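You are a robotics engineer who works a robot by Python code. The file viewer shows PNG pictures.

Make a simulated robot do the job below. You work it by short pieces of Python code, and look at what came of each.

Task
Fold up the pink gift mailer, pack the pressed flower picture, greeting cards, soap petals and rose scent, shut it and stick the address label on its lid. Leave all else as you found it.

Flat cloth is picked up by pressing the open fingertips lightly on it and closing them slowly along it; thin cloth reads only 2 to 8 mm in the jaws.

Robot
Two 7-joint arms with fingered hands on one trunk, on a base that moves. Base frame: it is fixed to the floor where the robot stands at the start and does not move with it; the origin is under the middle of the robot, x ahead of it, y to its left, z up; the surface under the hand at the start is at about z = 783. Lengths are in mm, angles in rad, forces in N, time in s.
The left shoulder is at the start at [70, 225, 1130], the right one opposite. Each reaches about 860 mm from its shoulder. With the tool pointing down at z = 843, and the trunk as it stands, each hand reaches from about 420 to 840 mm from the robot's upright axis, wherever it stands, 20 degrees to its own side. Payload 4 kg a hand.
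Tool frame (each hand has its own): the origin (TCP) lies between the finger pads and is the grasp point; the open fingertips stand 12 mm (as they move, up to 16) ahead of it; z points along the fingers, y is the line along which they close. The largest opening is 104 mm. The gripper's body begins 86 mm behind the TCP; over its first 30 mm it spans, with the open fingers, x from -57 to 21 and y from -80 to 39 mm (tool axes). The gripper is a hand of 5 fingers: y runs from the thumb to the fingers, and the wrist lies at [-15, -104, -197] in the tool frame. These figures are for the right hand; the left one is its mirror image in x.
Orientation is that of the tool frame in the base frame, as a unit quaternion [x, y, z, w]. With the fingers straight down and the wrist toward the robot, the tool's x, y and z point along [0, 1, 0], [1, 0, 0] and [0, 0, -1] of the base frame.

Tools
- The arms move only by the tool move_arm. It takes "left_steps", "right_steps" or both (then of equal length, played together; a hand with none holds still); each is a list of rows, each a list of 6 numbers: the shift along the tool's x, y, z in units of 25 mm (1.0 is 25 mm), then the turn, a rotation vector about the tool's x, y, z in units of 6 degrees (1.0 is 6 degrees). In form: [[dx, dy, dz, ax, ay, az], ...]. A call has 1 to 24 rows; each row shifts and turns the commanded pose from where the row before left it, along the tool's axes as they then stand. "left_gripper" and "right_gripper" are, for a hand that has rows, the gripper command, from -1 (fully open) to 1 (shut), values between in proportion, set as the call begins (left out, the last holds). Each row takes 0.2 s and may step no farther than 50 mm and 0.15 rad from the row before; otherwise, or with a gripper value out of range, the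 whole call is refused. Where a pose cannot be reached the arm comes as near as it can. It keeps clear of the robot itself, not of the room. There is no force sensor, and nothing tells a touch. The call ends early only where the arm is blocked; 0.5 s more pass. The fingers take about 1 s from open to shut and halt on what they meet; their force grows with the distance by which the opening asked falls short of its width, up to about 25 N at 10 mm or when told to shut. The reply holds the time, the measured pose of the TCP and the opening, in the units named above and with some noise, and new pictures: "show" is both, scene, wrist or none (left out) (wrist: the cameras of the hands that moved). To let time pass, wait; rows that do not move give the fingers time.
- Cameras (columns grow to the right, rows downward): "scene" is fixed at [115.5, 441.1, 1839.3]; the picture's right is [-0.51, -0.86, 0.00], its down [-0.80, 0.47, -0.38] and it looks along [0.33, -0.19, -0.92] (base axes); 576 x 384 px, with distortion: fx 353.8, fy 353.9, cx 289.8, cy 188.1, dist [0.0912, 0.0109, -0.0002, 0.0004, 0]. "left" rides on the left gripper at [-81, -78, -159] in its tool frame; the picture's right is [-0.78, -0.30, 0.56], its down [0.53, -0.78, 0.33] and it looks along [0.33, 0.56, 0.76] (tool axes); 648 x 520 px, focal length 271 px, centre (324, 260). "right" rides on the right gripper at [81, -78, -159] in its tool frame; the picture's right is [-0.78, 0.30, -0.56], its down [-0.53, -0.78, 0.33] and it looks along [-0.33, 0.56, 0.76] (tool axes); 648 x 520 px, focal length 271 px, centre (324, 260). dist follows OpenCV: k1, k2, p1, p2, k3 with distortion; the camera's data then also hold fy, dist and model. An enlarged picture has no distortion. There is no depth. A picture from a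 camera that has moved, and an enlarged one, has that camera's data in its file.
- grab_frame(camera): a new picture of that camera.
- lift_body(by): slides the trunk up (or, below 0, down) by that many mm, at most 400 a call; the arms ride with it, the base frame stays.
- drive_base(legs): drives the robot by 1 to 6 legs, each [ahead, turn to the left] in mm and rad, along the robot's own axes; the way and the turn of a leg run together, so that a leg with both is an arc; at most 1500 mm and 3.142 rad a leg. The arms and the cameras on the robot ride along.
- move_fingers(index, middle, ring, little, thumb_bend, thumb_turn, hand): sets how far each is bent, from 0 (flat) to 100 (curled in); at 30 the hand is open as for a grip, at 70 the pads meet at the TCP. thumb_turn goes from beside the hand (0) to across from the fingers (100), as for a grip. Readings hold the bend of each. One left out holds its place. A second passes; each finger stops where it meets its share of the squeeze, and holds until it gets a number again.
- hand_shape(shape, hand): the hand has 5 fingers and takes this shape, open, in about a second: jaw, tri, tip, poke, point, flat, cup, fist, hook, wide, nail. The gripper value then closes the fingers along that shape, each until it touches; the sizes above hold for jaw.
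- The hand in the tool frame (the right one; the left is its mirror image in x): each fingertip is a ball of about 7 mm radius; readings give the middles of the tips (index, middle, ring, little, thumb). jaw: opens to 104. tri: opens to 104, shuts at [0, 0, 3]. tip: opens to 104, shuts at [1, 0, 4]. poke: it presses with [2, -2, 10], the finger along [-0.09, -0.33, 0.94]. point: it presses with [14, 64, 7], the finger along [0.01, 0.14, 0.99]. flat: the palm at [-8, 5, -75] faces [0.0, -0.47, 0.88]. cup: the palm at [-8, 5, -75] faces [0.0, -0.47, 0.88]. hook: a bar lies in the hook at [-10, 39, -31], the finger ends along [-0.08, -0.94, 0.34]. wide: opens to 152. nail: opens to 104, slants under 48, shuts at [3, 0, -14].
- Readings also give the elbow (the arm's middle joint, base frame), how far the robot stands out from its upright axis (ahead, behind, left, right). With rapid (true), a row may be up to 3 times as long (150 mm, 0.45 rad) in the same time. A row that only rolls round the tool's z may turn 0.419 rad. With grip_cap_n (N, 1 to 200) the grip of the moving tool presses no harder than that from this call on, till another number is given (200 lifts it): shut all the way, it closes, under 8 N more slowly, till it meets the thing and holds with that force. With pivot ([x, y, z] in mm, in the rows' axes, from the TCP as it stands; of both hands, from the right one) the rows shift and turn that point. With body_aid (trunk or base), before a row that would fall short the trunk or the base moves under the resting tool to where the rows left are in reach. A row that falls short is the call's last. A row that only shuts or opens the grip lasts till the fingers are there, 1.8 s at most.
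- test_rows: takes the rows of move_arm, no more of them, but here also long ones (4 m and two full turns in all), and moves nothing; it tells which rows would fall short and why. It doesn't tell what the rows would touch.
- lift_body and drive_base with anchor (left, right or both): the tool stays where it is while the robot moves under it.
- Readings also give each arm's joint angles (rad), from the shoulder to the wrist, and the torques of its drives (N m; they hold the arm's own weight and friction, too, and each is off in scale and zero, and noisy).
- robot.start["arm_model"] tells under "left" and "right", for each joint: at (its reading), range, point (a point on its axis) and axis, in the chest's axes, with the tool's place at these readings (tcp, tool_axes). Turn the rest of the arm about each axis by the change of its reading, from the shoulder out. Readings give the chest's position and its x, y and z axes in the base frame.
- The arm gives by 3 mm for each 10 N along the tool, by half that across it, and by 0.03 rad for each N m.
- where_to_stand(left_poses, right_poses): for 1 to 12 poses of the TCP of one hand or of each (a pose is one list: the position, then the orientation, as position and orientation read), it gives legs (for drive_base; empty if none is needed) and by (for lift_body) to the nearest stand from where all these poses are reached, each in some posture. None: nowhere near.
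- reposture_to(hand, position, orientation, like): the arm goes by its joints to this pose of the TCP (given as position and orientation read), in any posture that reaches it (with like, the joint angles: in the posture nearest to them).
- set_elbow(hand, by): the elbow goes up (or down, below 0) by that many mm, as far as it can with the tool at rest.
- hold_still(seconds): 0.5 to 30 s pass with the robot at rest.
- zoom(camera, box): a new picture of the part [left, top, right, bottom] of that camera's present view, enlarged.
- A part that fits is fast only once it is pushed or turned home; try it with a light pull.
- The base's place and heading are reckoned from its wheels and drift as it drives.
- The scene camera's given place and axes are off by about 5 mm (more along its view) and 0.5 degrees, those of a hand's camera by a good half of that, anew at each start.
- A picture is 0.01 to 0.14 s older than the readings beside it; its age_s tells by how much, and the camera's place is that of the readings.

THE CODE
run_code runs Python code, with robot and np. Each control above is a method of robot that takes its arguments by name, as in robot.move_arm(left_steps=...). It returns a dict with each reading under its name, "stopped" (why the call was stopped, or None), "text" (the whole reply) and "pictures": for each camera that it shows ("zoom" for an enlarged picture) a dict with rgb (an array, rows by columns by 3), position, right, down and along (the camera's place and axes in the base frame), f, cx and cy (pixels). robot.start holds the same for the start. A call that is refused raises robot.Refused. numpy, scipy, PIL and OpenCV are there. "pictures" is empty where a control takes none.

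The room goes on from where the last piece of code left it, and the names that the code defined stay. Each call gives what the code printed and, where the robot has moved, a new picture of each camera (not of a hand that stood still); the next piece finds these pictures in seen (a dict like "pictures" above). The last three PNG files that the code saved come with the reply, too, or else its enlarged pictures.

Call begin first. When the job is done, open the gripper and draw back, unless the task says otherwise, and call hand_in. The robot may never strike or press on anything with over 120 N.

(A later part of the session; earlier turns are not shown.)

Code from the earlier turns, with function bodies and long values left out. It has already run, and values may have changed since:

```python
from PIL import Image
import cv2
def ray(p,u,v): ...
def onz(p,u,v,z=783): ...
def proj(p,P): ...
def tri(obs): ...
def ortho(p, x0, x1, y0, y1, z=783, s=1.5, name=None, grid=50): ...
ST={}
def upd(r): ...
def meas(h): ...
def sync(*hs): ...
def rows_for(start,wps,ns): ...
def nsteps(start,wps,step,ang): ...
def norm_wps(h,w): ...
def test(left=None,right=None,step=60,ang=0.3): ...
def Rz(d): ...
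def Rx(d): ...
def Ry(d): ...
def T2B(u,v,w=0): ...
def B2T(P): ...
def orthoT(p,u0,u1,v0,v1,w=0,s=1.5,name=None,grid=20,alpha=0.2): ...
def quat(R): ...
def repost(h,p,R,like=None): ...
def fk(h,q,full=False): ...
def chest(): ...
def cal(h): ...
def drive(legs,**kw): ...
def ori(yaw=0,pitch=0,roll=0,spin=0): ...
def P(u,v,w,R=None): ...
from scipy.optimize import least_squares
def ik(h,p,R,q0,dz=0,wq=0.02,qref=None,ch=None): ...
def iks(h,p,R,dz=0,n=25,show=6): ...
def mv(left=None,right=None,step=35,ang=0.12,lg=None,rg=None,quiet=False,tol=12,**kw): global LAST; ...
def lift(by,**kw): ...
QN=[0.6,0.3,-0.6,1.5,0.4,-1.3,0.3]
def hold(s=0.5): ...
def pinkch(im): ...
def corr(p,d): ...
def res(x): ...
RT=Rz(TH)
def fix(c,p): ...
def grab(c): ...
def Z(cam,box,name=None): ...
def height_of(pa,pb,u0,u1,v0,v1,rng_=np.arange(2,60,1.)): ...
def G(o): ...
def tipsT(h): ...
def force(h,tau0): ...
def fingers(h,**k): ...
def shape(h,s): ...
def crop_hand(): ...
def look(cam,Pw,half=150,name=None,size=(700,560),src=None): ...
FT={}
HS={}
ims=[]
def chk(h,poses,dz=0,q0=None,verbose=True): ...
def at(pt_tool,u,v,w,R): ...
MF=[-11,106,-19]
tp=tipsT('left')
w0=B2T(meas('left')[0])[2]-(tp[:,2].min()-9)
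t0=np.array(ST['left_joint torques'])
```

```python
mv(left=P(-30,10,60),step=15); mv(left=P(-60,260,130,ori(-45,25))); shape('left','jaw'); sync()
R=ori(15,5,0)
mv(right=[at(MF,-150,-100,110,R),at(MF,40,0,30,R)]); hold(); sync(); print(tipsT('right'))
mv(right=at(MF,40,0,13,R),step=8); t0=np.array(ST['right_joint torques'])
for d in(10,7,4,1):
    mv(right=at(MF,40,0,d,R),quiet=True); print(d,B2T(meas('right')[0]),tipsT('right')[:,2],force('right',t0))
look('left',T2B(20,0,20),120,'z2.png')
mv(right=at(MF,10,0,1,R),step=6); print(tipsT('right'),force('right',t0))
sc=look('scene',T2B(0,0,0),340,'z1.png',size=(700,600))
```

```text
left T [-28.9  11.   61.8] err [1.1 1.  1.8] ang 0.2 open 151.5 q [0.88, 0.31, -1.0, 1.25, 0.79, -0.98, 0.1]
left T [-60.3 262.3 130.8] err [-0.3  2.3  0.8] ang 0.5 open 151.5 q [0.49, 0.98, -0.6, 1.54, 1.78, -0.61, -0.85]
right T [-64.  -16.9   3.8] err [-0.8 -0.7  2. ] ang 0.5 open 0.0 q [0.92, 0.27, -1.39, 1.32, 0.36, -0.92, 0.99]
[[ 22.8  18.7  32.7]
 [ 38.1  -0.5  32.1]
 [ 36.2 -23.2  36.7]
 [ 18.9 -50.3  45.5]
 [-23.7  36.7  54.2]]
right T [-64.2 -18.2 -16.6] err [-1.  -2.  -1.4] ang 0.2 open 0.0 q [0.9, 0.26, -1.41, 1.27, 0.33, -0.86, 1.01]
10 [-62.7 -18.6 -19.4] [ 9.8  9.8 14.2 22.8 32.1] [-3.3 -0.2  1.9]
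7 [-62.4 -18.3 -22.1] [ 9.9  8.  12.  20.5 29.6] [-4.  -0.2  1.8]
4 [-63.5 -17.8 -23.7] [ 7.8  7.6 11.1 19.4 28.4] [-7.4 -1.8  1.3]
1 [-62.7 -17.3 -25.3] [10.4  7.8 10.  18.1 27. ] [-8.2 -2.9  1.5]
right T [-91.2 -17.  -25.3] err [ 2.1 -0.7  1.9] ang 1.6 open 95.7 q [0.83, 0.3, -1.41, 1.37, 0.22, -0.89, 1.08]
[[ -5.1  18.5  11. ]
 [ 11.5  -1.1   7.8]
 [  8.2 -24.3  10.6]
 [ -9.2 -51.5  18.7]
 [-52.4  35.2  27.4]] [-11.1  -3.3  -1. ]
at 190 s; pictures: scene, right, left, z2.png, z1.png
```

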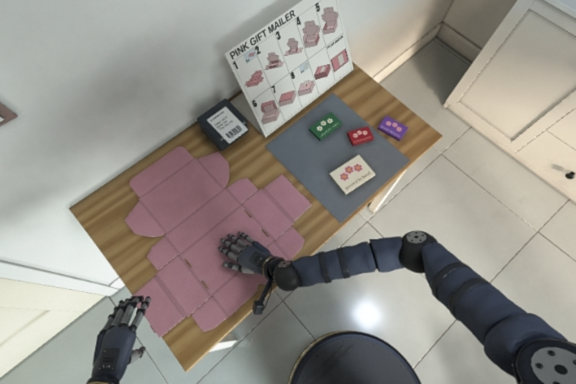

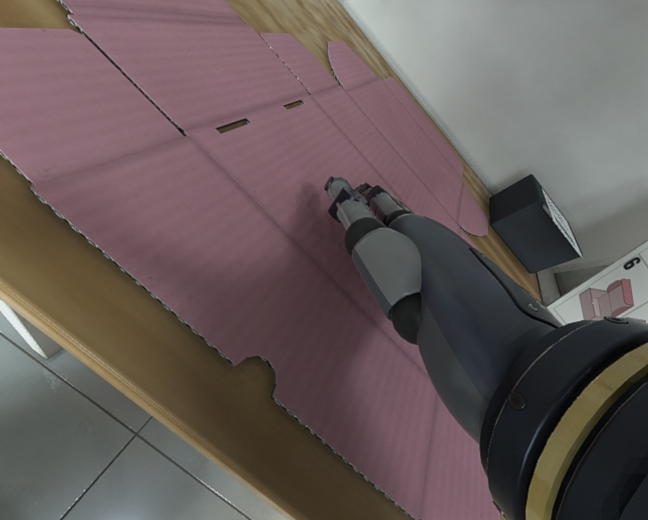

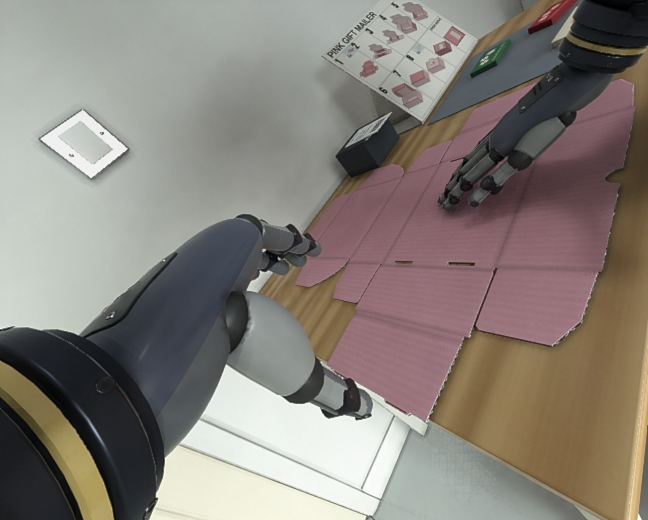

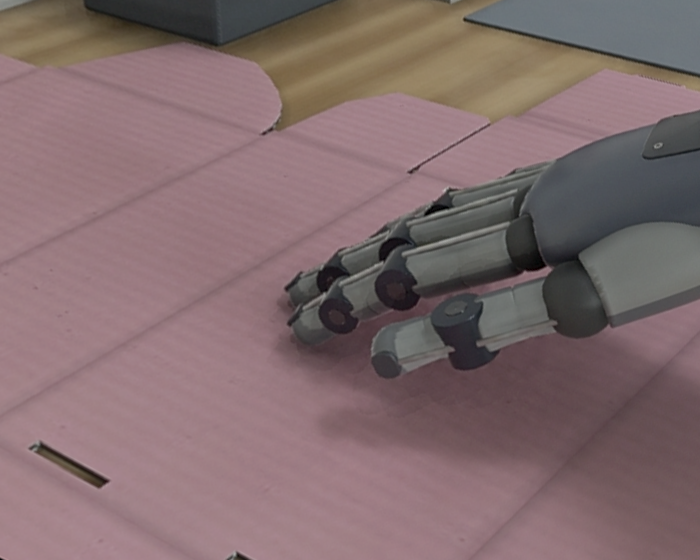

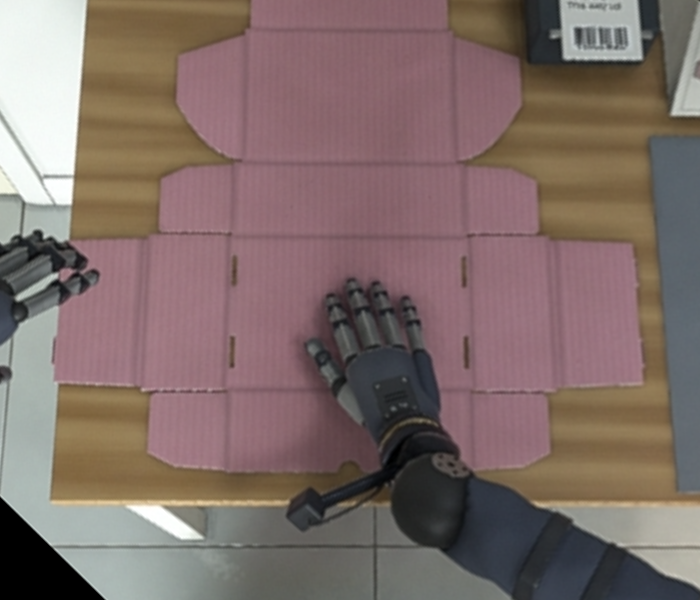

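```python
def force(h,tau0,pt=(0,0,0)):
    c,C=chest(); pp,RR,pts,ax=fk(h,ST[h+'_joint angles'],True)
    J=np.cross(ax,(pp+RR@np.array(pt,float)-pts)/1000)
    return (C@np.linalg.lstsq(J,np.array(ST[h+'_joint torques'])-tau0,rcond=None)[0])@RT
mv(right=at(MF,10,0,-5,R),step=3); print(tipsT('right')[:,2],force('right',t0,MF))
mv(right=at(MF,-30,0,-5,R),step=4); print(tipsT('right'),force('right',t0,MF))
sc=Z('scene',[60,100,330,380]); orthoT(sc,-300,200,-320,320,w=2,s=1.4,name='o1.png')
```

```text
right T [-91.  -16.  -27.6] err [2.3 0.3 5.6] ang 2.6 open 95.7 q [0.82, 0.3, -1.4, 1.37, 0.18, -0.88, 1.1]
[10.4  7.4 10.1 17.8 25.9] [-9.1 -2.4 -6.2]
right T [-128.5  -15.2  -27.1] err [4.8 1.1 6.1] ang 2.7 open 0.0 q [0.78, 0.35, -1.43, 1.51, 0.12, -0.96, 1.17]
[[-43.   19.9  11. ]
 [-26.5   0.7   6.9]
 [-29.8 -22.9  10.6]
 [-47.4 -50.2  18.2]
 [-90.5  36.6  26.5]] [-16.6  -5.3  -5.5]
at 196 s; pictures: scene, right, o1.png
```

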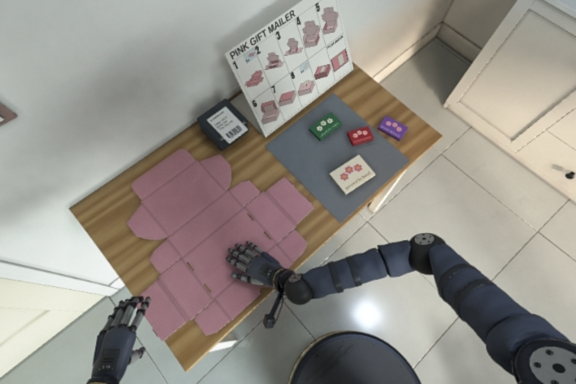

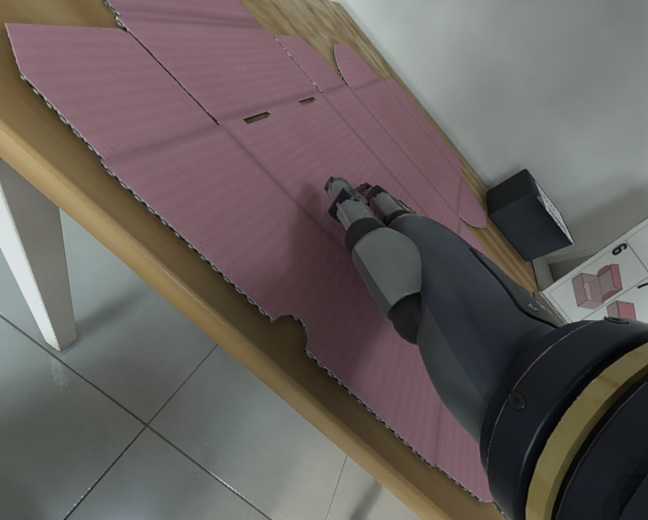

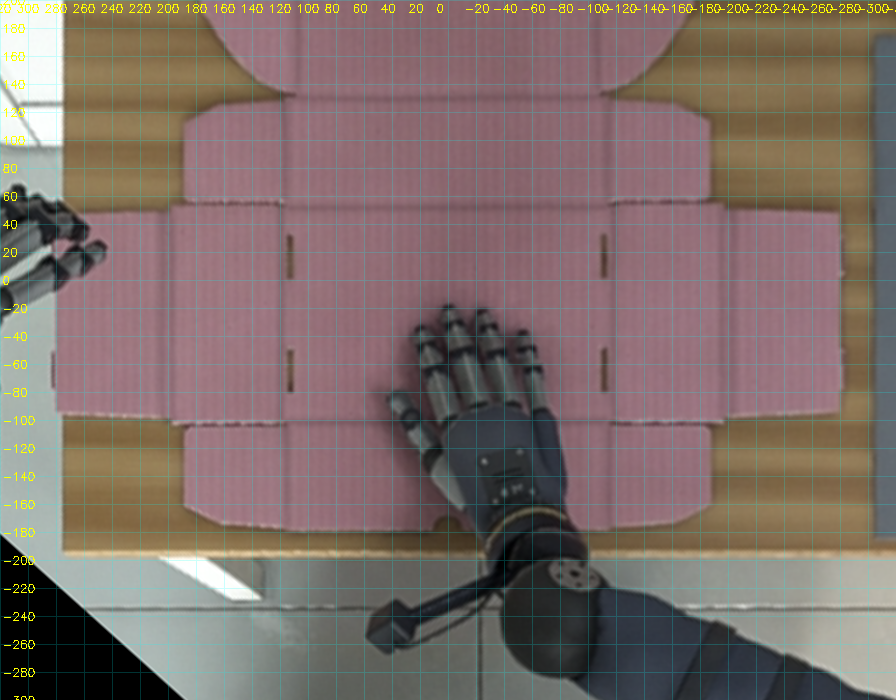

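```python
def find_blank(guess,name=None,src=None):
    """register the base (slots) in the scene view; returns u,v,yaw of the base centre"""
    p=Z('scene',[60,100,360,384]) if src is None else src
    if name: orthoT(p,guess[0]-220,guess[0]+260,guess[1]-320,guess[1]+320,w=2,s=1.4,name=name)
    s=3; u1=guess[0]+110; v1=guess[1]+170
    im=orthoT(p,u1-220,u1,v1-340,v1,w=1.5,s=s,grid=0); a=cv2.GaussianBlur(pinkch(im),(0,0),2); g=cv2.GaussianBlur(im.mean(2).astype(np.float32),(0,0),2)
    d=cv2.morphologyEx(g,cv2.MORPH_BLACKHAT,np.ones((27,27),np.uint8)); bg=cv2.medianBlur(np.clip(a*4,0,255).astype(np.uint8),41)/4.
    m=((d>22)&(bg>12)&(a<bg-5)).astype(np.uint8)
    n,lab,st,ce=cv2.connectedComponentsWithStats(m); c=[]
    for i in range(1,n):
        yy,xx=np.nonzero(lab==i)
        if 500<len(yy)<2500:
            ev=np.sqrt(np.linalg.eigvalsh(np.cov(yy,xx))*12)/s
            if 24<ev[1]<37 and ev[0]<8: c.append((u1-ce[i][1]/s,v1-ce[i][0]/s))
    SL=np.array([(40.5,112),(-40.5,112),(40.5,-112),(-40.5,-112)]); G_=SL@Rz(guess[2] if len(guess)>2 else 0)[:2,:2].T+guess[:2]
    pr=[(SL[np.argmin(np.linalg.norm(G_-x,axis=1))],x) for x in np.array(c)]
    if len(pr)<2: print('slots',c); return None
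    za=np.array([a[0]+1j*a[1] for a,b in pr]); zb=np.array([b[0]+1j*b[1] for a,b in pr])
    r=np.sum((zb-zb.mean())*np.conj(za-za.mean())); r/=abs(r); t=zb.mean()-r*za.mean()
    print('blank',round(t.real,1),round(t.imag,1),'yaw',round(np.degrees(np.angle(r)),1),'n',len(pr),'res',np.abs(r*za+t-zb).max().round(1))
    return np.array([t.real,t.imag,np.degrees(np.angle(r))])
def stroke(a,b,R,h='right',d=-2):
    pt=MF if h=='right' else [11,106,-19]
    mv(**{h:[at(pt,*a,30,R)]},quiet=True); mv(**{h:at(pt,*a,d,R)},step=8,quiet=True); mv(**{h:at(pt,*b,d,R)},step=8,quiet=True); mv(**{h:at(pt,*b,30,R)},step=12,quiet=True)
mv(right=at(MF,-30,0,30,R),step=12)
stroke((110,0),(-40,0),R)
b=find_blank(np.array([-70,0.]),'o1.png')
```

```text
right T [-131.2  -17.1    0.8] err [ 2.  -0.8 -1. ] ang 0.3 open 0.0 q [0.82, 0.37, -1.41, 1.59, 0.22, -1.05, 1.11]
slots []
at 208 s; pictures: scene, right, o1.png
```

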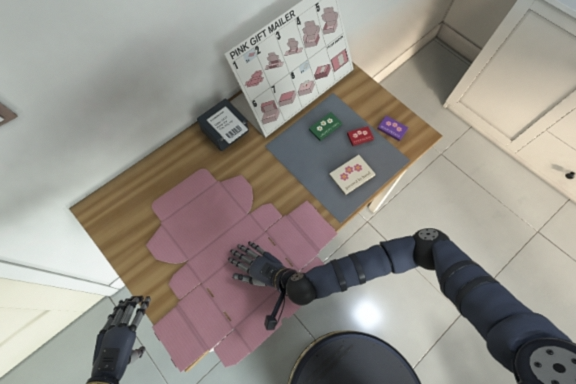

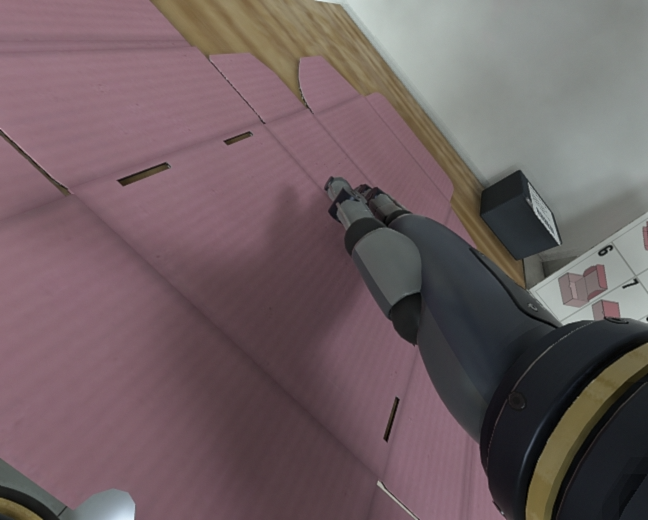

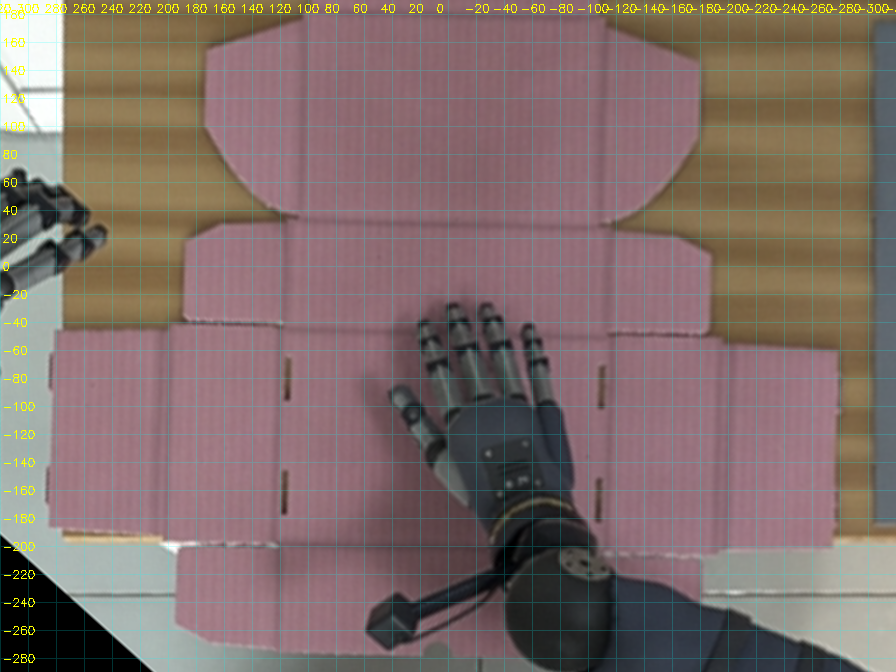

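```python
BX=np.array([-124.,2.5,-1.4])
def BT(u,v,w=0):
    r=Rz(BX[2])@[u,v,w]; return np.array([r[0]+BX[0],r[1]+BX[1],r[2]])
def BW(u,v,w=0): return T2B(*BT(u,v,w))
def W2X(Pw):
    t=B2T(Pw); return (t-[BX[0],BX[1],0])@Rz(BX[2])
def ob(yaw=0,pitch=0,roll=0,spin=0): return ori(yaw+BX[2],pitch,roll,spin)
def PB(u,v,w,R=None): return (BW(u,v,w),R)
def atb(pt,u,v,w,R): return (BW(u,v,w)-R@np.array(pt,float),R)
def tipsX(h):
    p,R=meas(h); return np.array([W2X(p+R@np.array(t)) for t in ST[h+'_fingertips']])
RR=ob(20,30)
mv(right=[at(MF,-100,-40,90,ob(15,15)),atb(MF,-200,-30,70,RR),atb(MF,-200,-30,-30,RR),atb(MF,-125,-30,-25,RR)])
mv(left=[PB(15,10,100,ob(-75,0)),PB(15,10,25)],lg=G(80)); hold(); sync()
mv(left=PB(15,10,9),step=5)
print(tipsX('left'),tipsX('right'))
```

```text
right T [-328.8  -45.1  -93.3] err [ 2.4 -4.9  1.2] ang 0.5 open 0.0 q [0.3, 0.57, -1.66, 1.71, -1.06, -1.04, 1.86]
left T [-109.3   12.9   25.2] err [-0.6  0.8  0.2] ang 0.4 open 81.7 q [0.85, 0.41, -1.1, 1.3, 1.3, -0.98, -0.67]
left T [-108.2    8.9   13.2] err [ 0.6 -3.2  4.2] ang 0.5 open 80.8 q [0.84, 0.39, -1.1, 1.26, 1.3, -0.96, -0.7]
[[ 21.  -40.    9.3]
 [ 37.8 -34.2  10.2]
 [ 54.  -33.   13.2]
 [ 68.5 -29.2  27.1]
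 [  3.5  52.9   9.9]] [[-141.3  -16.1  -25.5]
 [-123.3  -34.7  -24.9]
 [-125.4  -57.7  -25.7]
 [-141.5  -87.8  -26.8]
 [-194.    -6.   -25.9]]
at 218 s; pictures: scene, right, left
```

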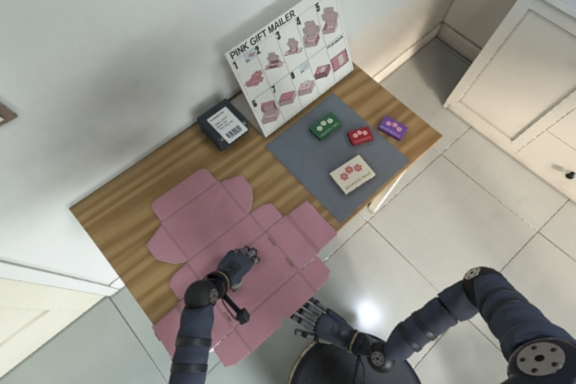

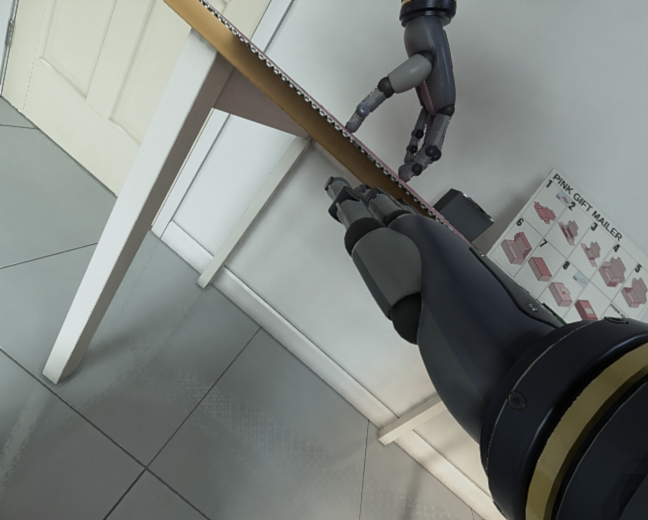

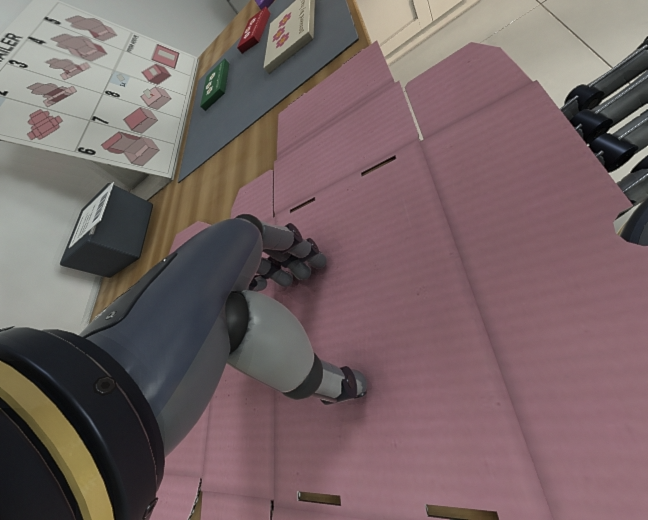

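```python
def arc(th,r,off=9):
    t=np.radians(th); return (-r*np.cos(t)-off*np.sin(t), 1+r*np.sin(t)-off*np.cos(t))   # (inward, up) from the crease
t0=np.array(ST['right_joint torques'])
for th in(0,15,30,45):
    a,w=arc(th,52); mv(right=atb(MF,-76.7+a,-30,w,RR),step=7,quiet=True); print(th,tipsX('right')[1],force('right',t0,MF),tipsX('left')[:,2])
```

```text
0 [-131.5  -29.8   -9.2] [-0.1  1.3  0.3] [ 9.6  9.8 13.7 27.6 10. ]
15 [-132.6  -28.    -0.4] [-4.3 -1.5  3.5] [10.6 10.2 14.6 28.5 10.8]
30 [-131.1  -27.3   15. ] [1.  0.4 3.9] [12.1 11.9 16.  29.9 13.4]
45 [-125.3  -30.6   28. ] [3.1 1.2 4. ] [12.5 13.5 16.4 30.4 14.8]
at 222 s; pictures: scene, right, left
```

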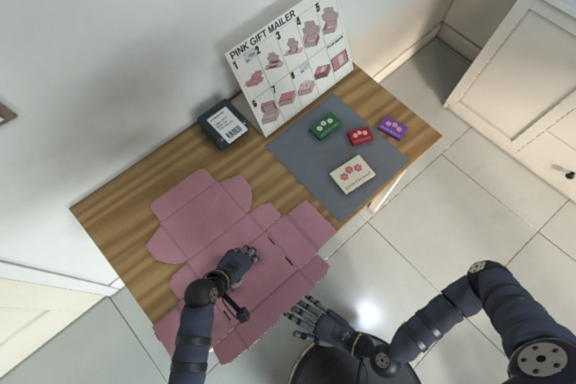

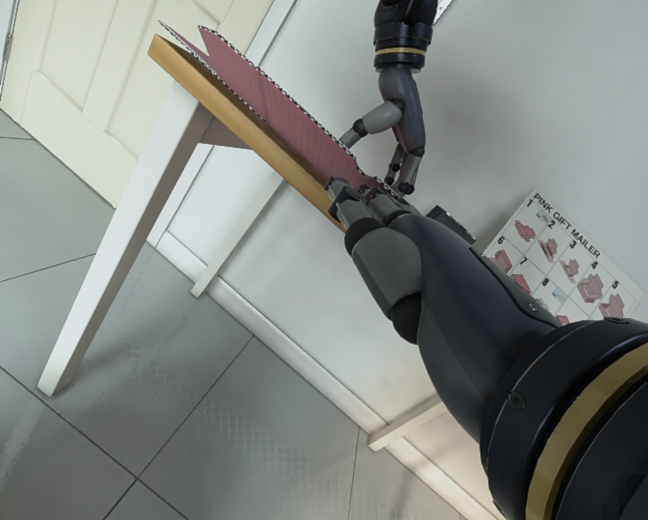

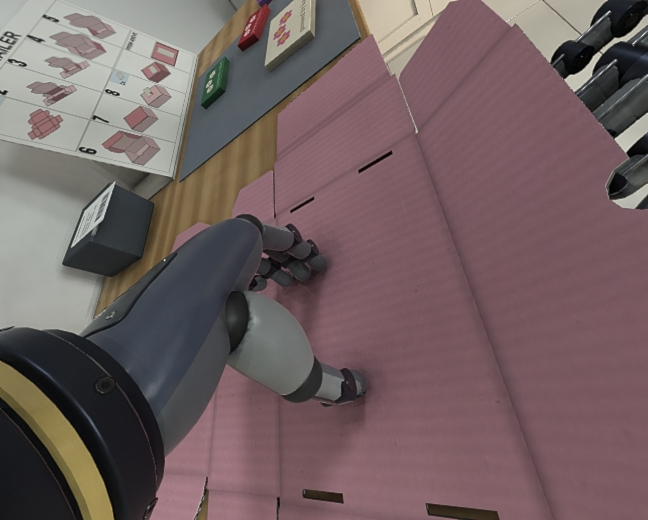

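```python
for th in(60,75,90,100):
    a,w=arc(th,54); mv(right=atb(MF,-76.7+a,-30,w,RR),step=7,quiet=True); print(th,tipsX('right')[1],force('right',t0,MF),tipsX('left')[:,2])
```

```text
60 [-118.4  -28.7   36.7] [ 4.  -0.3  5. ] [11.9 12.7 16.1 30.1 13.2]
75 [-105.1  -27.6   53.3] [5.4 0.8 4.2] [11.2 12.  15.4 29.4 12.5]
90 [-89.8 -25.8  57.1] [ 5.3 -1.1  2.6] [10.1 11.9 14.1 28.1 10.6]
100 [-80.6 -27.4  55.8] [7.5 1.  1.3] [10.7 12.5 14.7 28.7 11.2]
at 227 s; pictures: scene, right, left
```

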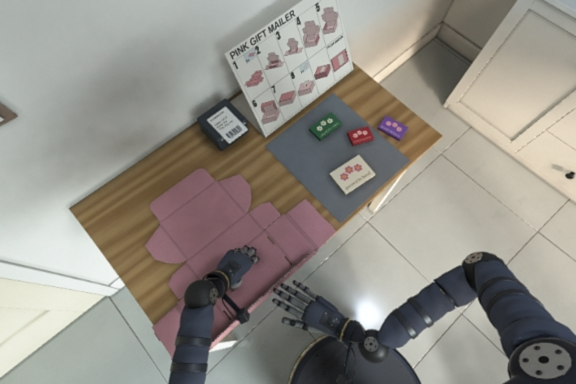

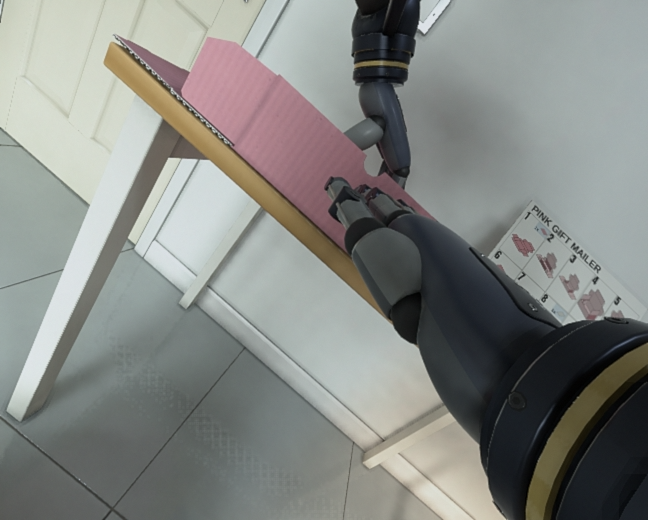

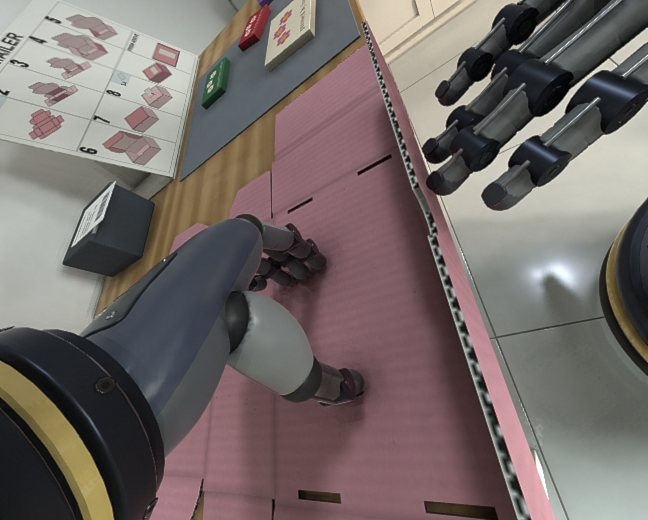

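```python
ANG=dict(f=0,b=0,lid=0,tuck=0,fl=0,fr=0,bl=0,br=0,dl=0,dr=0,sl=0,sr=0,s1l=0,s2l=0,s1r=0,s2r=0)
def child(F,o,t,d,a):
    """F=(origin,3x3) parent; hinge point o, hinge dir t, outward dir d (parent 2D coords); fold a deg toward the parent's normal"""
    O,M=F; t=np.array(list(t)+[0.]); d=np.array(list(d)+[0.]); n=np.array([0,0,1.]); a=np.radians(a)
    return (O+M@np.array(list(o)+[0.]), M@np.c_[d*np.cos(a)+n*np.sin(a), t, n*np.cos(a)-d*np.sin(a)])
def frames(A=None,bx=None):
    A={**ANG,**(A or {})}; bx=BX if bx is None else bx
    F={}; F['base']=(T2B(bx[0],bx[1],1),RT@Rz(bx[2]))
    F['f']=child(F['base'],(-76.7,0),(0,1),(-1,0),A['f']); F['b']=child(F['base'],(76.7,0),(0,1),(1,0),A['b'])
    F['lid']=child(F['b'],(78.3,0),(0,1),(1,0),A['lid']); F['tuck']=child(F['lid'],(150,0),(0,1),(1,0),A['tuck'])
    for k,s in(('l',1),('r',-1)):
        F['f'+k]=child(F['f'],(0,115.5*s),(1,0),(0,s),A['f'+k]); F['b'+k]=child(F['b'],(0,115.5*s),(1,0),(0,s),A['b'+k])
        F['d'+k]=child(F['lid'],(0,107*s),(1,0),(0,s),A['d'+k])
        F['s'+k]=child(F['base'],(0,118.5*s),(1,0),(0,s),A['s'+k]); F['s1'+k]=child(F['s'+k],(78,0),(0,1),(1,0),A['s1'+k]); F['s2'+k]=child(F['s1'+k],(6,0),(0,1),(1,0),A['s2'+k])
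    return F
POLY={'base':[(-76.7,-118.5),(76.7,-118.5),(76.7,118.5),(-76.7,118.5)],
 'f':[(0,-115.5),(77.5,-115.5),(77.5,-10),(70,-7),(67.5,0),(70,7),(77.5,10),(77.5,115.5),(0,115.5)],'b':[(0,-115.5),(78.3,-115.5),(78.3,115.5),(0,115.5)],
 'lid':[(0,-107),(150,-107),(150,107),(0,107)],'tuck':[(0,-103),(53,-103),(67,-97),(73,-83),(73,83),(67,97),(53,103),(0,103)]}
for k in'lr':
    POLY['f'+k]=[(0,2.5),(69,2.5),(73,6),(73,60.5),(47,73),(0,76)]; POLY['b'+k]=[(0,4),(69,4),(73,8),(73,62),(47,74.5),(0,77.5)]
    POLY['d'+k]=[(0,3),(18,5),(37,20),(57,45),(70.5,66),(70.5,122),(0,143)]
    POLY['s'+k]=[(0,-78),(78,-78),(78,78),(0,78)]; POLY['s1'+k]=[(0,-74),(6,-74),(6,74),(0,74)]
    POLY['s2'+k]=[(0,-74),(76.5,-71),(76.5,-55),(79,-54),(79,-27),(76.5,-26),(76.5,26),(79,27),(79,54),(76.5,55),(76.5,71),(0,74)]
def pt3(F,k,a,b,c=0): return F[k][0]+F[k][1]@[a,b,c]
def draw(p,A=None,bx=None,name=None,keys=None,col=(0,255,0),im=None):
    F=frames(A,bx); im=np.ascontiguousarray(p['rgb']).copy() if im is None else im
    polys=[[pt3(F,k,*x) for x in POLY[k]] for k in (keys or POLY)]
    if keys is None or 'base' in keys:
        for su in(1,-1):
            for sv in(1,-1): polys.append([pt3(F,'base',su*a,sv*b) for a,b in((25,110),(56,110),(56,114),(25,114))])
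    for pl in polys:
        pl=np.array(pl); pl=np.vstack([np.linspace(pl[i],pl[(i+1)%len(pl)],6) for i in range(len(pl))])
        ok=(pl-p['position'])@p['along']>20; uv=proj(p,pl)
        for i in range(len(pl)-1):
            if ok[i] and ok[i+1] and np.abs(uv[i:i+2]).max()<3000: cv2.line(im,tuple(np.round(uv[i]*8).astype(int)),tuple(np.round(uv[i+1]*8).astype(int)),col,1,cv2.LINE_AA,3)
    if name: Image.fromarray(im).save(name)
    return im
def fit(obs,free,A=None,apply=True):
    """obs: (pic,u,v,panel,a,b); free: names of angles and/or 'U','V','Y'"""
    A={**ANG,**(A or {})}
    def un(x):
        a=dict(A); bx=BX.copy()
        for k,v in zip(free,x):
            if k in'UVY': bx['UVY'.index(k)]=v
            else: a[k]=v
        return a,bx
    def r(x):
        F=frames(*un(x)); return np.concatenate([proj(p,pt3(F,k,a,b))[0]-[u,v] for p,u,v,k,a,b in obs])
    s=least_squares(r,[BX['UVY'.index(k)] if k in'UVY' else A[k] for k in free])
    print({k:round(float(v),1) for k,v in zip(free,s.x)},'res',s.fun)
    if apply:
        a,bx=un(s.x); ANG.update(a); BX[:]=bx
pl100=grab('left')
mv(right=atb(MF,-190,-30,60,RR),step=10)
hold(2)
pl=grab('left'); pr=grab('right')
Image.fromarray(np.hstack([draw(pl,dict(f=70)),draw(pr,dict(f=70))])).save('z1.png')
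```

```text
right T [-398.1  -38.1  -10.9] err [-2.   0.6 -1.4] ang 0.4 open 0.0 q [0.23, 0.65, -1.73, 2.07, -1.07, -1.26, 1.64]
at 232 s; pictures: scene, right, z1.png
```

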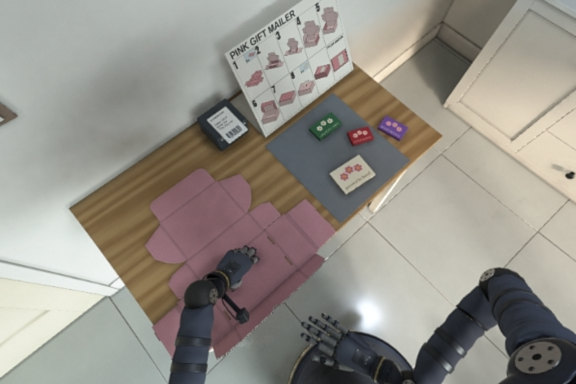

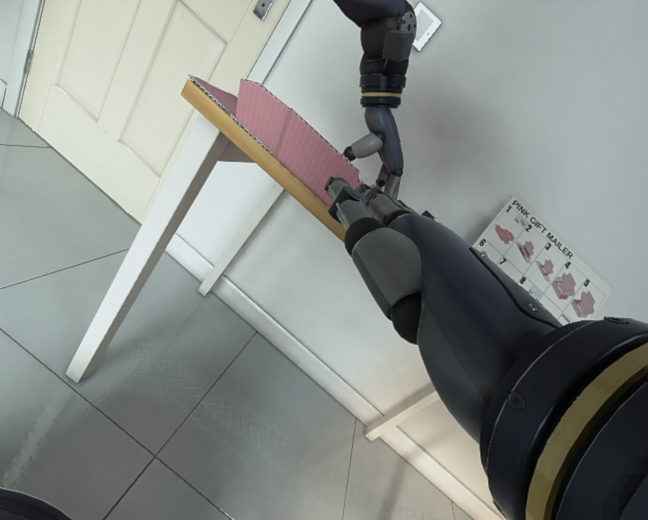

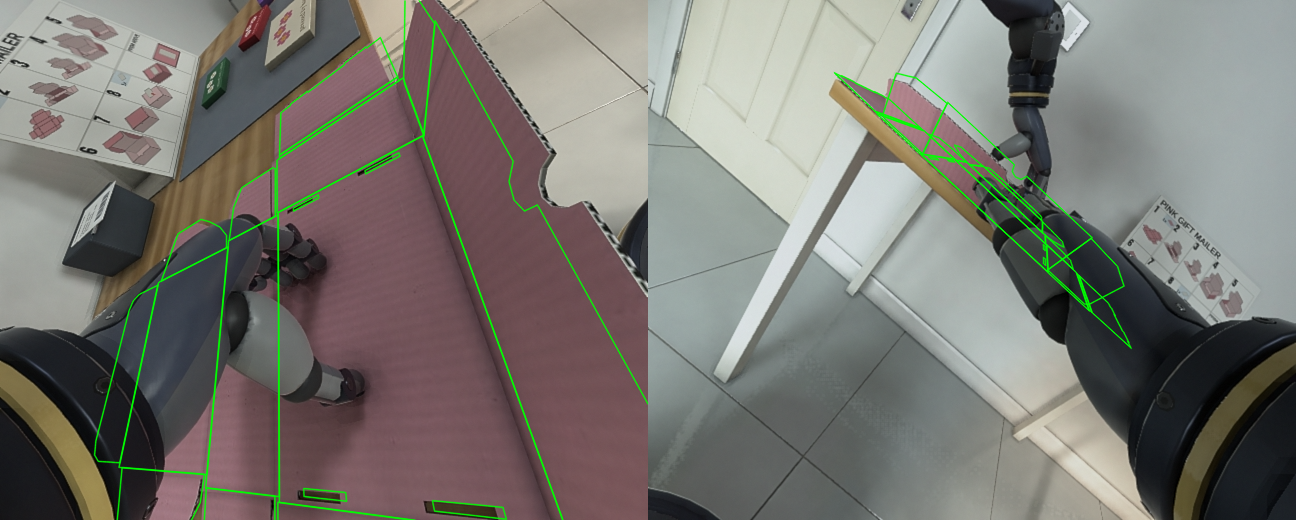

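```python
fit([(pl,374,164,'base',-40.5,-112),(pl,300,205,'base',40.5,-112),(pl,319,496,'base',40.5,112),(pl,460,509,'base',-40.5,112),(pl,553,151,'f',77.5,-10),(pl,586,202,'f',77.5,10)],['U','V','Y','f'],dict(f=60))
fit([(pl100,415,187,'f',77.5,-10),(pl100,433,228,'f',77.5,10)],['f'],dict(f=100),apply=False)
def fw(th,r=54,v=-30): a,w=arc(th,r); return atb(MF,-76.7+a,v,w,RR)
mv(right=fw(55,50),step=15,quiet=True)
for th in(80,100,115,130):
    mv(right=fw(th),step=7,quiet=True); print(th,tipsX('right')[1],force('right',t0,MF),tipsX('left')[:,2])
hold(1)
pl130=grab('left')
mv(right=[fw(110),fw(90),fw(70),atb(MF,-170,-30,60,RR)],step=10); hold(2)
pl=grab('left')
Image.fromarray(np.hstack([draw(pl130,dict(f=130)),draw(pl,dict(f=85))])).save('z1.png')
```

```text
{'U': -119.9, 'V': 2.8, 'Y': -0.7, 'f': 55.1} res [ 1.4  2.1  0.8  0.7  1.1 -0.5  0.4 -1.2  2.   5.1 -1.8 -3.5]
{'f': 91.6} res [4.2 4.6 0.1 5.1]
80 [-98.9 -28.7  50.9] [4.3 0.6 2.4] [ 9.4 10.2 13.3 27.3 10.5]
100 [-81.3 -28.1  61. ] [ 5.4 -0.5  1.6] [ 9.4 10.2 13.3 27.3 10.7]
115 [-65.8 -29.3  59.5] [7.5 0.9 0.5] [ 9.4 10.2 13.3 27.3 10.7]
130 [-52.9 -28.   53.3] [ 5.9  0.1 -2.1] [ 9.4 10.2 13.3 27.3 10.7]
right T [-374.   -42.1   -9.3] err [-2.3 -1.1  0.2] ang 0.5 open 0.0 q [0.26, 0.66, -1.68, 2.06, -1.02, -1.21, 1.62]
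at 244 s; pictures: scene, right, z1.png
```

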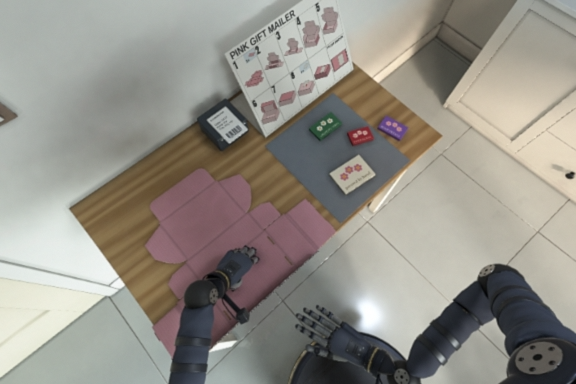

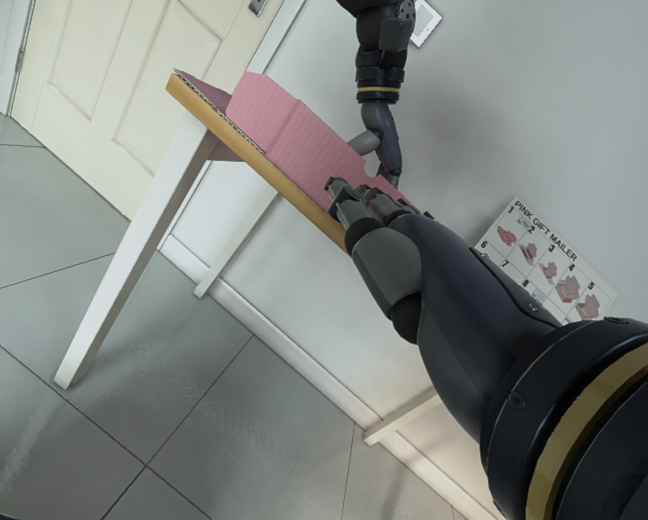

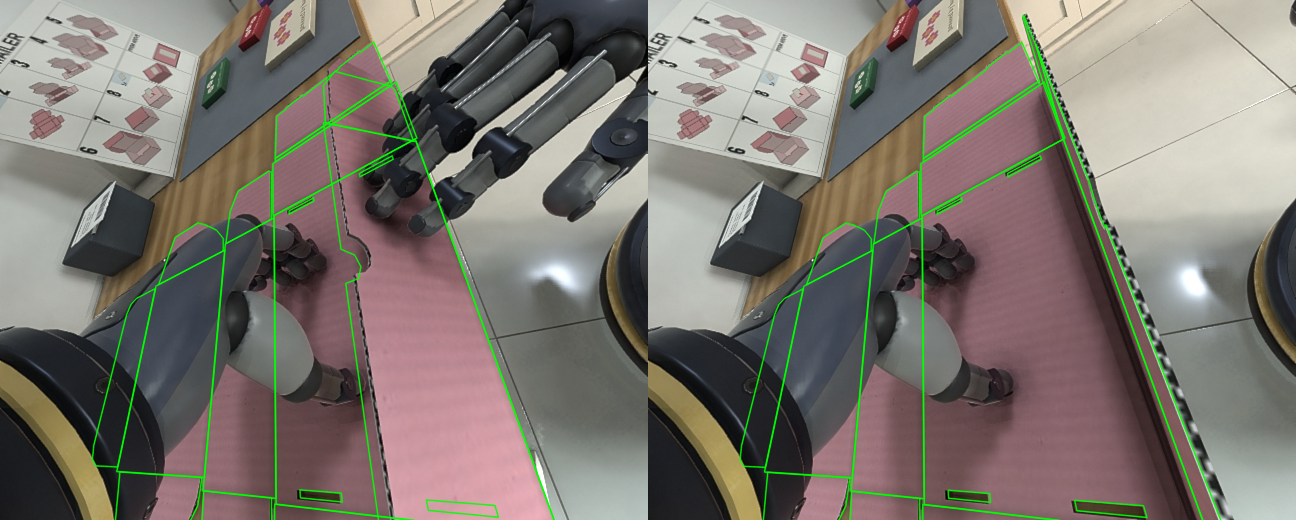

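```python
ANG['f']=84
def ontool(i,u,v,x):
    p,(pp,R),_=HS[i]; o,d=ray(p,u,v); o=R.T@(o-pp); d=R.T@d; return o+d*(x-o[0])/d[0]
print('b0 index',[ontool(0,*a,12).round(0).tolist() for a in[(241,232),(173,288),(138,316),(122,332)]],FT[0][0])
print('b30 index',[ontool(30,*a,10).round(0).tolist() for a in[(243,233),(214,317),(199,361),(196,381)]],FT[30][0])
print('b60 index',[ontool(60,*a,10).round(0).tolist() for a in[(241,233),(231,322),(245,371),(262,390)]],FT[60][0])
print('b100 index',[ontool(100,*a,10).round(0).tolist() for a in[(241,233),(259,324),(310,331)]],FT[100][0])
print('b0 thumb',[ontool(0,*a,4).round(0).tolist() for a in[(360,205),(398,291),(434,350),(461,379)]],FT[0][4])
print('b30 thumb',[ontool(30,*a,4).round(0).tolist() for a in[(360,205),(389,294),(411,359),(421,392)]],FT[30][4])
print('ring',[ontool(30,*a,-15).round(0).tolist() for a in[(372,100),(462,165),(400,35),(520,115),(370,122),(440,170),(300,160),(330,225)]])
print('cam',[ontool(30,*a,85).round(0).tolist() for a in[(438,30),(528,30),(500,80),(470,0)]])
print('scale px/mm',HS[30][0]['f']/np.linalg.norm(HS[30][0]['position']-HS[30][1][0]))
for h in('left',):
    pp,R,pts,ax=fk(h,ST[h+'_joint angles'],True); print(((pts-pp)@R).round(0))
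look('right',meas('left')[0]+[0,0,130],200,'z1.png')
```

```text
b0 index [[12.0, 27.0, -80.0], [12.0, 63.0, -50.0], [12.0, 83.0, -35.0], [12.0, 92.0, -25.0]] [ 12.   96.8 -24.2]
b30 index [[10.0, 27.0, -80.0], [10.0, 43.0, -36.0], [10.0, 51.0, -12.0], [10.0, 53.0, -1.0]] [ 6.  57.9  3.6]
b60 index [[10.0, 28.0, -80.0], [10.0, 34.0, -34.0], [10.0, 27.0, -8.0], [10.0, 18.0, 1.0]] [ 6.3 19.6  5.4]
b100 index [[10.0, 28.0, -80.0], [10.0, 19.0, -33.0], [10.0, -7.0, -31.0]] [  4.  -14.6 -44.1]
b0 thumb [[4.0, -31.0, -94.0], [4.0, -50.0, -52.0], [4.0, -68.0, -23.0], [4.0, -81.0, -9.0]] [  2.4 -79.1  -8. ]
b30 thumb [[4.0, -31.0, -94.0], [4.0, -45.0, -51.0], [4.0, -57.0, -18.0], [4.0, -62.0, -1.0]] [ -0.1 -58.8   1.8]
ring [[-15.0, -33.0, -144.0], [-15.0, -78.0, -112.0], [-15.0, -47.0, -174.0], [-15.0, -104.0, -137.0], [-15.0, -33.0, -133.0], [-15.0, -67.0, -110.0], [-15.0, 3.0, -113.0], [-15.0, -12.0, -81.0]]
cam [[85.0, -72.0, -172.0], [85.0, -104.0, -172.0], [85.0, -95.0, -154.0], [85.0, -83.0, -183.0]]
scale px/mm 1.917874583748893
[[-439. -251. -438.]
 [-419. -318. -438.]
 [-344. -336. -377.]
 [-161. -358. -236.]
 [ -96. -283. -215.]
 [  15. -104. -197.]
 [  15.  -71. -153.]]
at 244 s; pictures: z1.png
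```

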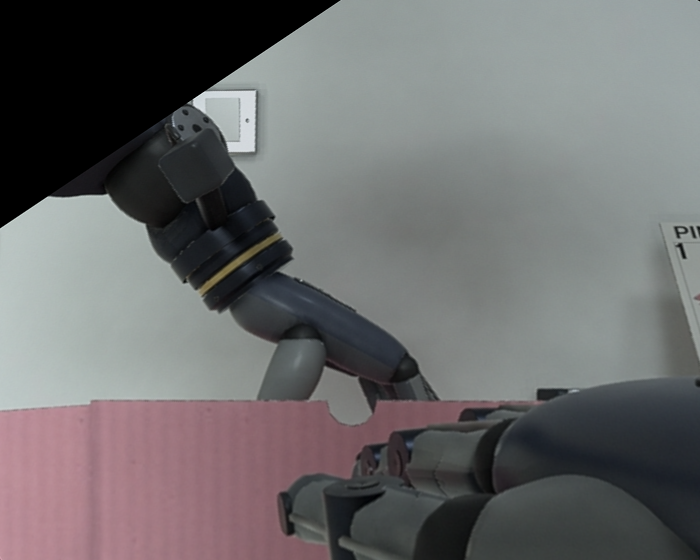

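```python
mv(left=PB(15,10,60),step=15)
mv(right=[atb(MF,-190,-120,170,RR),P(-170,-170,170,ori(20,10))],left=[PB(15,10,140),P(-120,250,220,ori(-60,45))]); hold(); sync()
MCP=np.array([(9,28,-77),(-11,31,-76),(-28,28,-79),(-44,20,-86.)]); FL=[88,94,89,75]
def finger_pts(i,tip):
    tip=np.array(tip,float); m=MCP[i]; L=FL[i]*np.array([.52,.29,.19]); d=np.linalg.norm(tip[1:]-m[1:]); best=None
    for b in np.linspace(0,2.0,41):
        c=np.cumsum(L*np.exp(1j*np.array([0,b,1.7*b])));e=abs(abs(c[-1])-d)
        if best is None or e<best[0]: best=(e,c)
    c=best[1]*((tip[1]-m[1])+1j*(tip[2]-m[2]))/best[1][-1]
    return [m]+[np.array([m[0]+(tip[0]-m[0])*f,m[1]+z.real,m[2]+z.imag]) for z,f in zip(c,(.52,.81,1))]
def thumb_pts(tip):
    tip=np.array(tip,float); b=np.array([4,-28,-94.]); 
    if tip[0]>25 and tip[1]>20: b=np.array([18,-25,-98.])
    d=tip-b; n=np.linalg.norm(d); out=np.array([0.3*(tip[0]>25),-1,0.]); out-=d*(out@d)/n**2; out/=np.linalg.norm(out)
    s=np.sqrt(max(0,103**2-n*n))*0.38
    return [b,b+d*.44+out*s,b+d*.79+out*s*.85,tip]
def hand_sph(h,tips):
    tips=np.array(tips,float).copy(); S_=[]
    def seg(a,b,r0,r1,n,lab):
        for t in np.linspace(0,1,n): S_.append((np.array(a,float)*(1-t)+np.array(b,float)*t,r0+(r1-r0)*t,lab))
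    for i,nm in enumerate(('index','middle','ring','little')):
        p=finger_pts(i,tips[i]); seg(p[0],p[1],10,8.5,5,nm+'0'); seg(p[1],p[2],8.5,8,3,nm+'1'); seg(p[2],p[3],7.5,7.3,3,nm+'2')
    p=thumb_pts(tips[4]); seg(p[0],p[1],17,13,4,'thumb0'); seg(p[1],p[2],10,9,4,'thumb1'); seg(p[2],p[3],8.5,8,3,'thumb2')
    for x,x2 in((7,-2),(-16,-15),(-40,-28)): seg((x,15,-84),(x2,-45,-116),14,20,5,'palm')
    seg((-15,-57,-134),(-15,-76,-160),31,35,3,'wring'); seg((-15,-104,-197),(-15,-104,-197),43,43,1,'wrist'); seg((25,-76,-160),(70,-86,-168),8,8,4,'stalk'); seg((85,-87,-169),(85,-87,-169),23,23,1,'cam')
    C=np.array([s[0] for s in S_]); 
    if h=='left': C[:,0]*=-1
    return C,np.array([s[1] for s in S_]),np.array([s[2] for s in S_])
def rtips(h):
    t=np.array(ST[h+'_fingertips'],float)
    if h=='left': t[:,0]*=-1
    return t
SH={'flat':rtips('right')}; ims=[]
for s in('point','poke','hook','fist','jaw'):
    shape('right',s); hold(1.0); SH[s]=rtips('right'); print(s,SH[s].round(0).tolist())
    pp,R=meas('right'); v=look('left',pp+R@[0,-20,-80],150,size=(500,450)); im=v['rgb'].copy()
    C,r,l=hand_sph('right',SH[s]); Cw=C@R.T+pp
    for c,rr in zip(Cw,r): cv2.circle(im,tuple(proj(v,c)[0].astype(int)),int(rr*v['f']/np.linalg.norm(c-v['position'])),(0,255,0),1)
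    ims.append(cv2.addWeighted(im,.35,v['rgb'],.65,0))
Image.fromarray(np.vstack([np.hstack(ims[:2]),np.hstack(ims[2:4])])).save('z1.png')
def jaw(o):
    a=np.array([[6,59,3],[-11,59,4],[-28,60,0],[-43,57,-19],[0,-60,2.]]); b=np.array([[6,7,4],[-11,7,4],[-27,8,0],[-42,10,-12],[0,-8,3.]]); return b+(a-b)*o/104
```

```text
left T [-104.7   11.7   59.8] err [ 0.1 -0.9 -0.2] ang 0.5 open 79.0 q [0.91, 0.43, -1.1, 1.35, 1.31, -1.03, -0.61]
STOPPED None [('left', array([-106.7,   38.9,  151.5]), array([-120.,  250.,  220.]), [0.94, 0.58, -0.98, 1.58, 1.39, -1.09, -0.52]), ('right', array([-392.5, -132.6,   99.2]), array([-170., -170.,  170.]), [0.3, 1.07, -1.7, 2.51, -1.02, -1.21, 1.58])]
Traceback (most recent call last):
  File "code41", line 3, in <module>
    mv(right=[atb(MF,-190,-120,170,RR),P(-170,-170,170,ori(20,10))],left=[PB(15,10,140),P(-120,250,220,ori(-60,45))]); hold(); sync()
    ~~^^^^^^^^^^^^^^^^^^^^^^^^^^^^^^^^^^^^^^^^^^^^^^^^^^^^^^^^^^^^^^^^^^^^^^^^^^^^^^^^^^^^^^^^^^^^^^^^^^^^^^^^^^^^^^^
  File "code14", line 20, in mv
    print('STOPPED',r['stopped'],[ (h,B2T(meas(h)[0]),B2T(CMD[h][0]),np.round(ST[h+'_joint angles'],2).tolist()) for h in W]); sync(*W.keys()); raise RuntimeError('stopped')
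                                                                                                                                                ^^^^^^^^^^^^^^^^^^^^^^^^^^^^^
RuntimeError: stopped
at 247 s; pictures: scene, right, left
```

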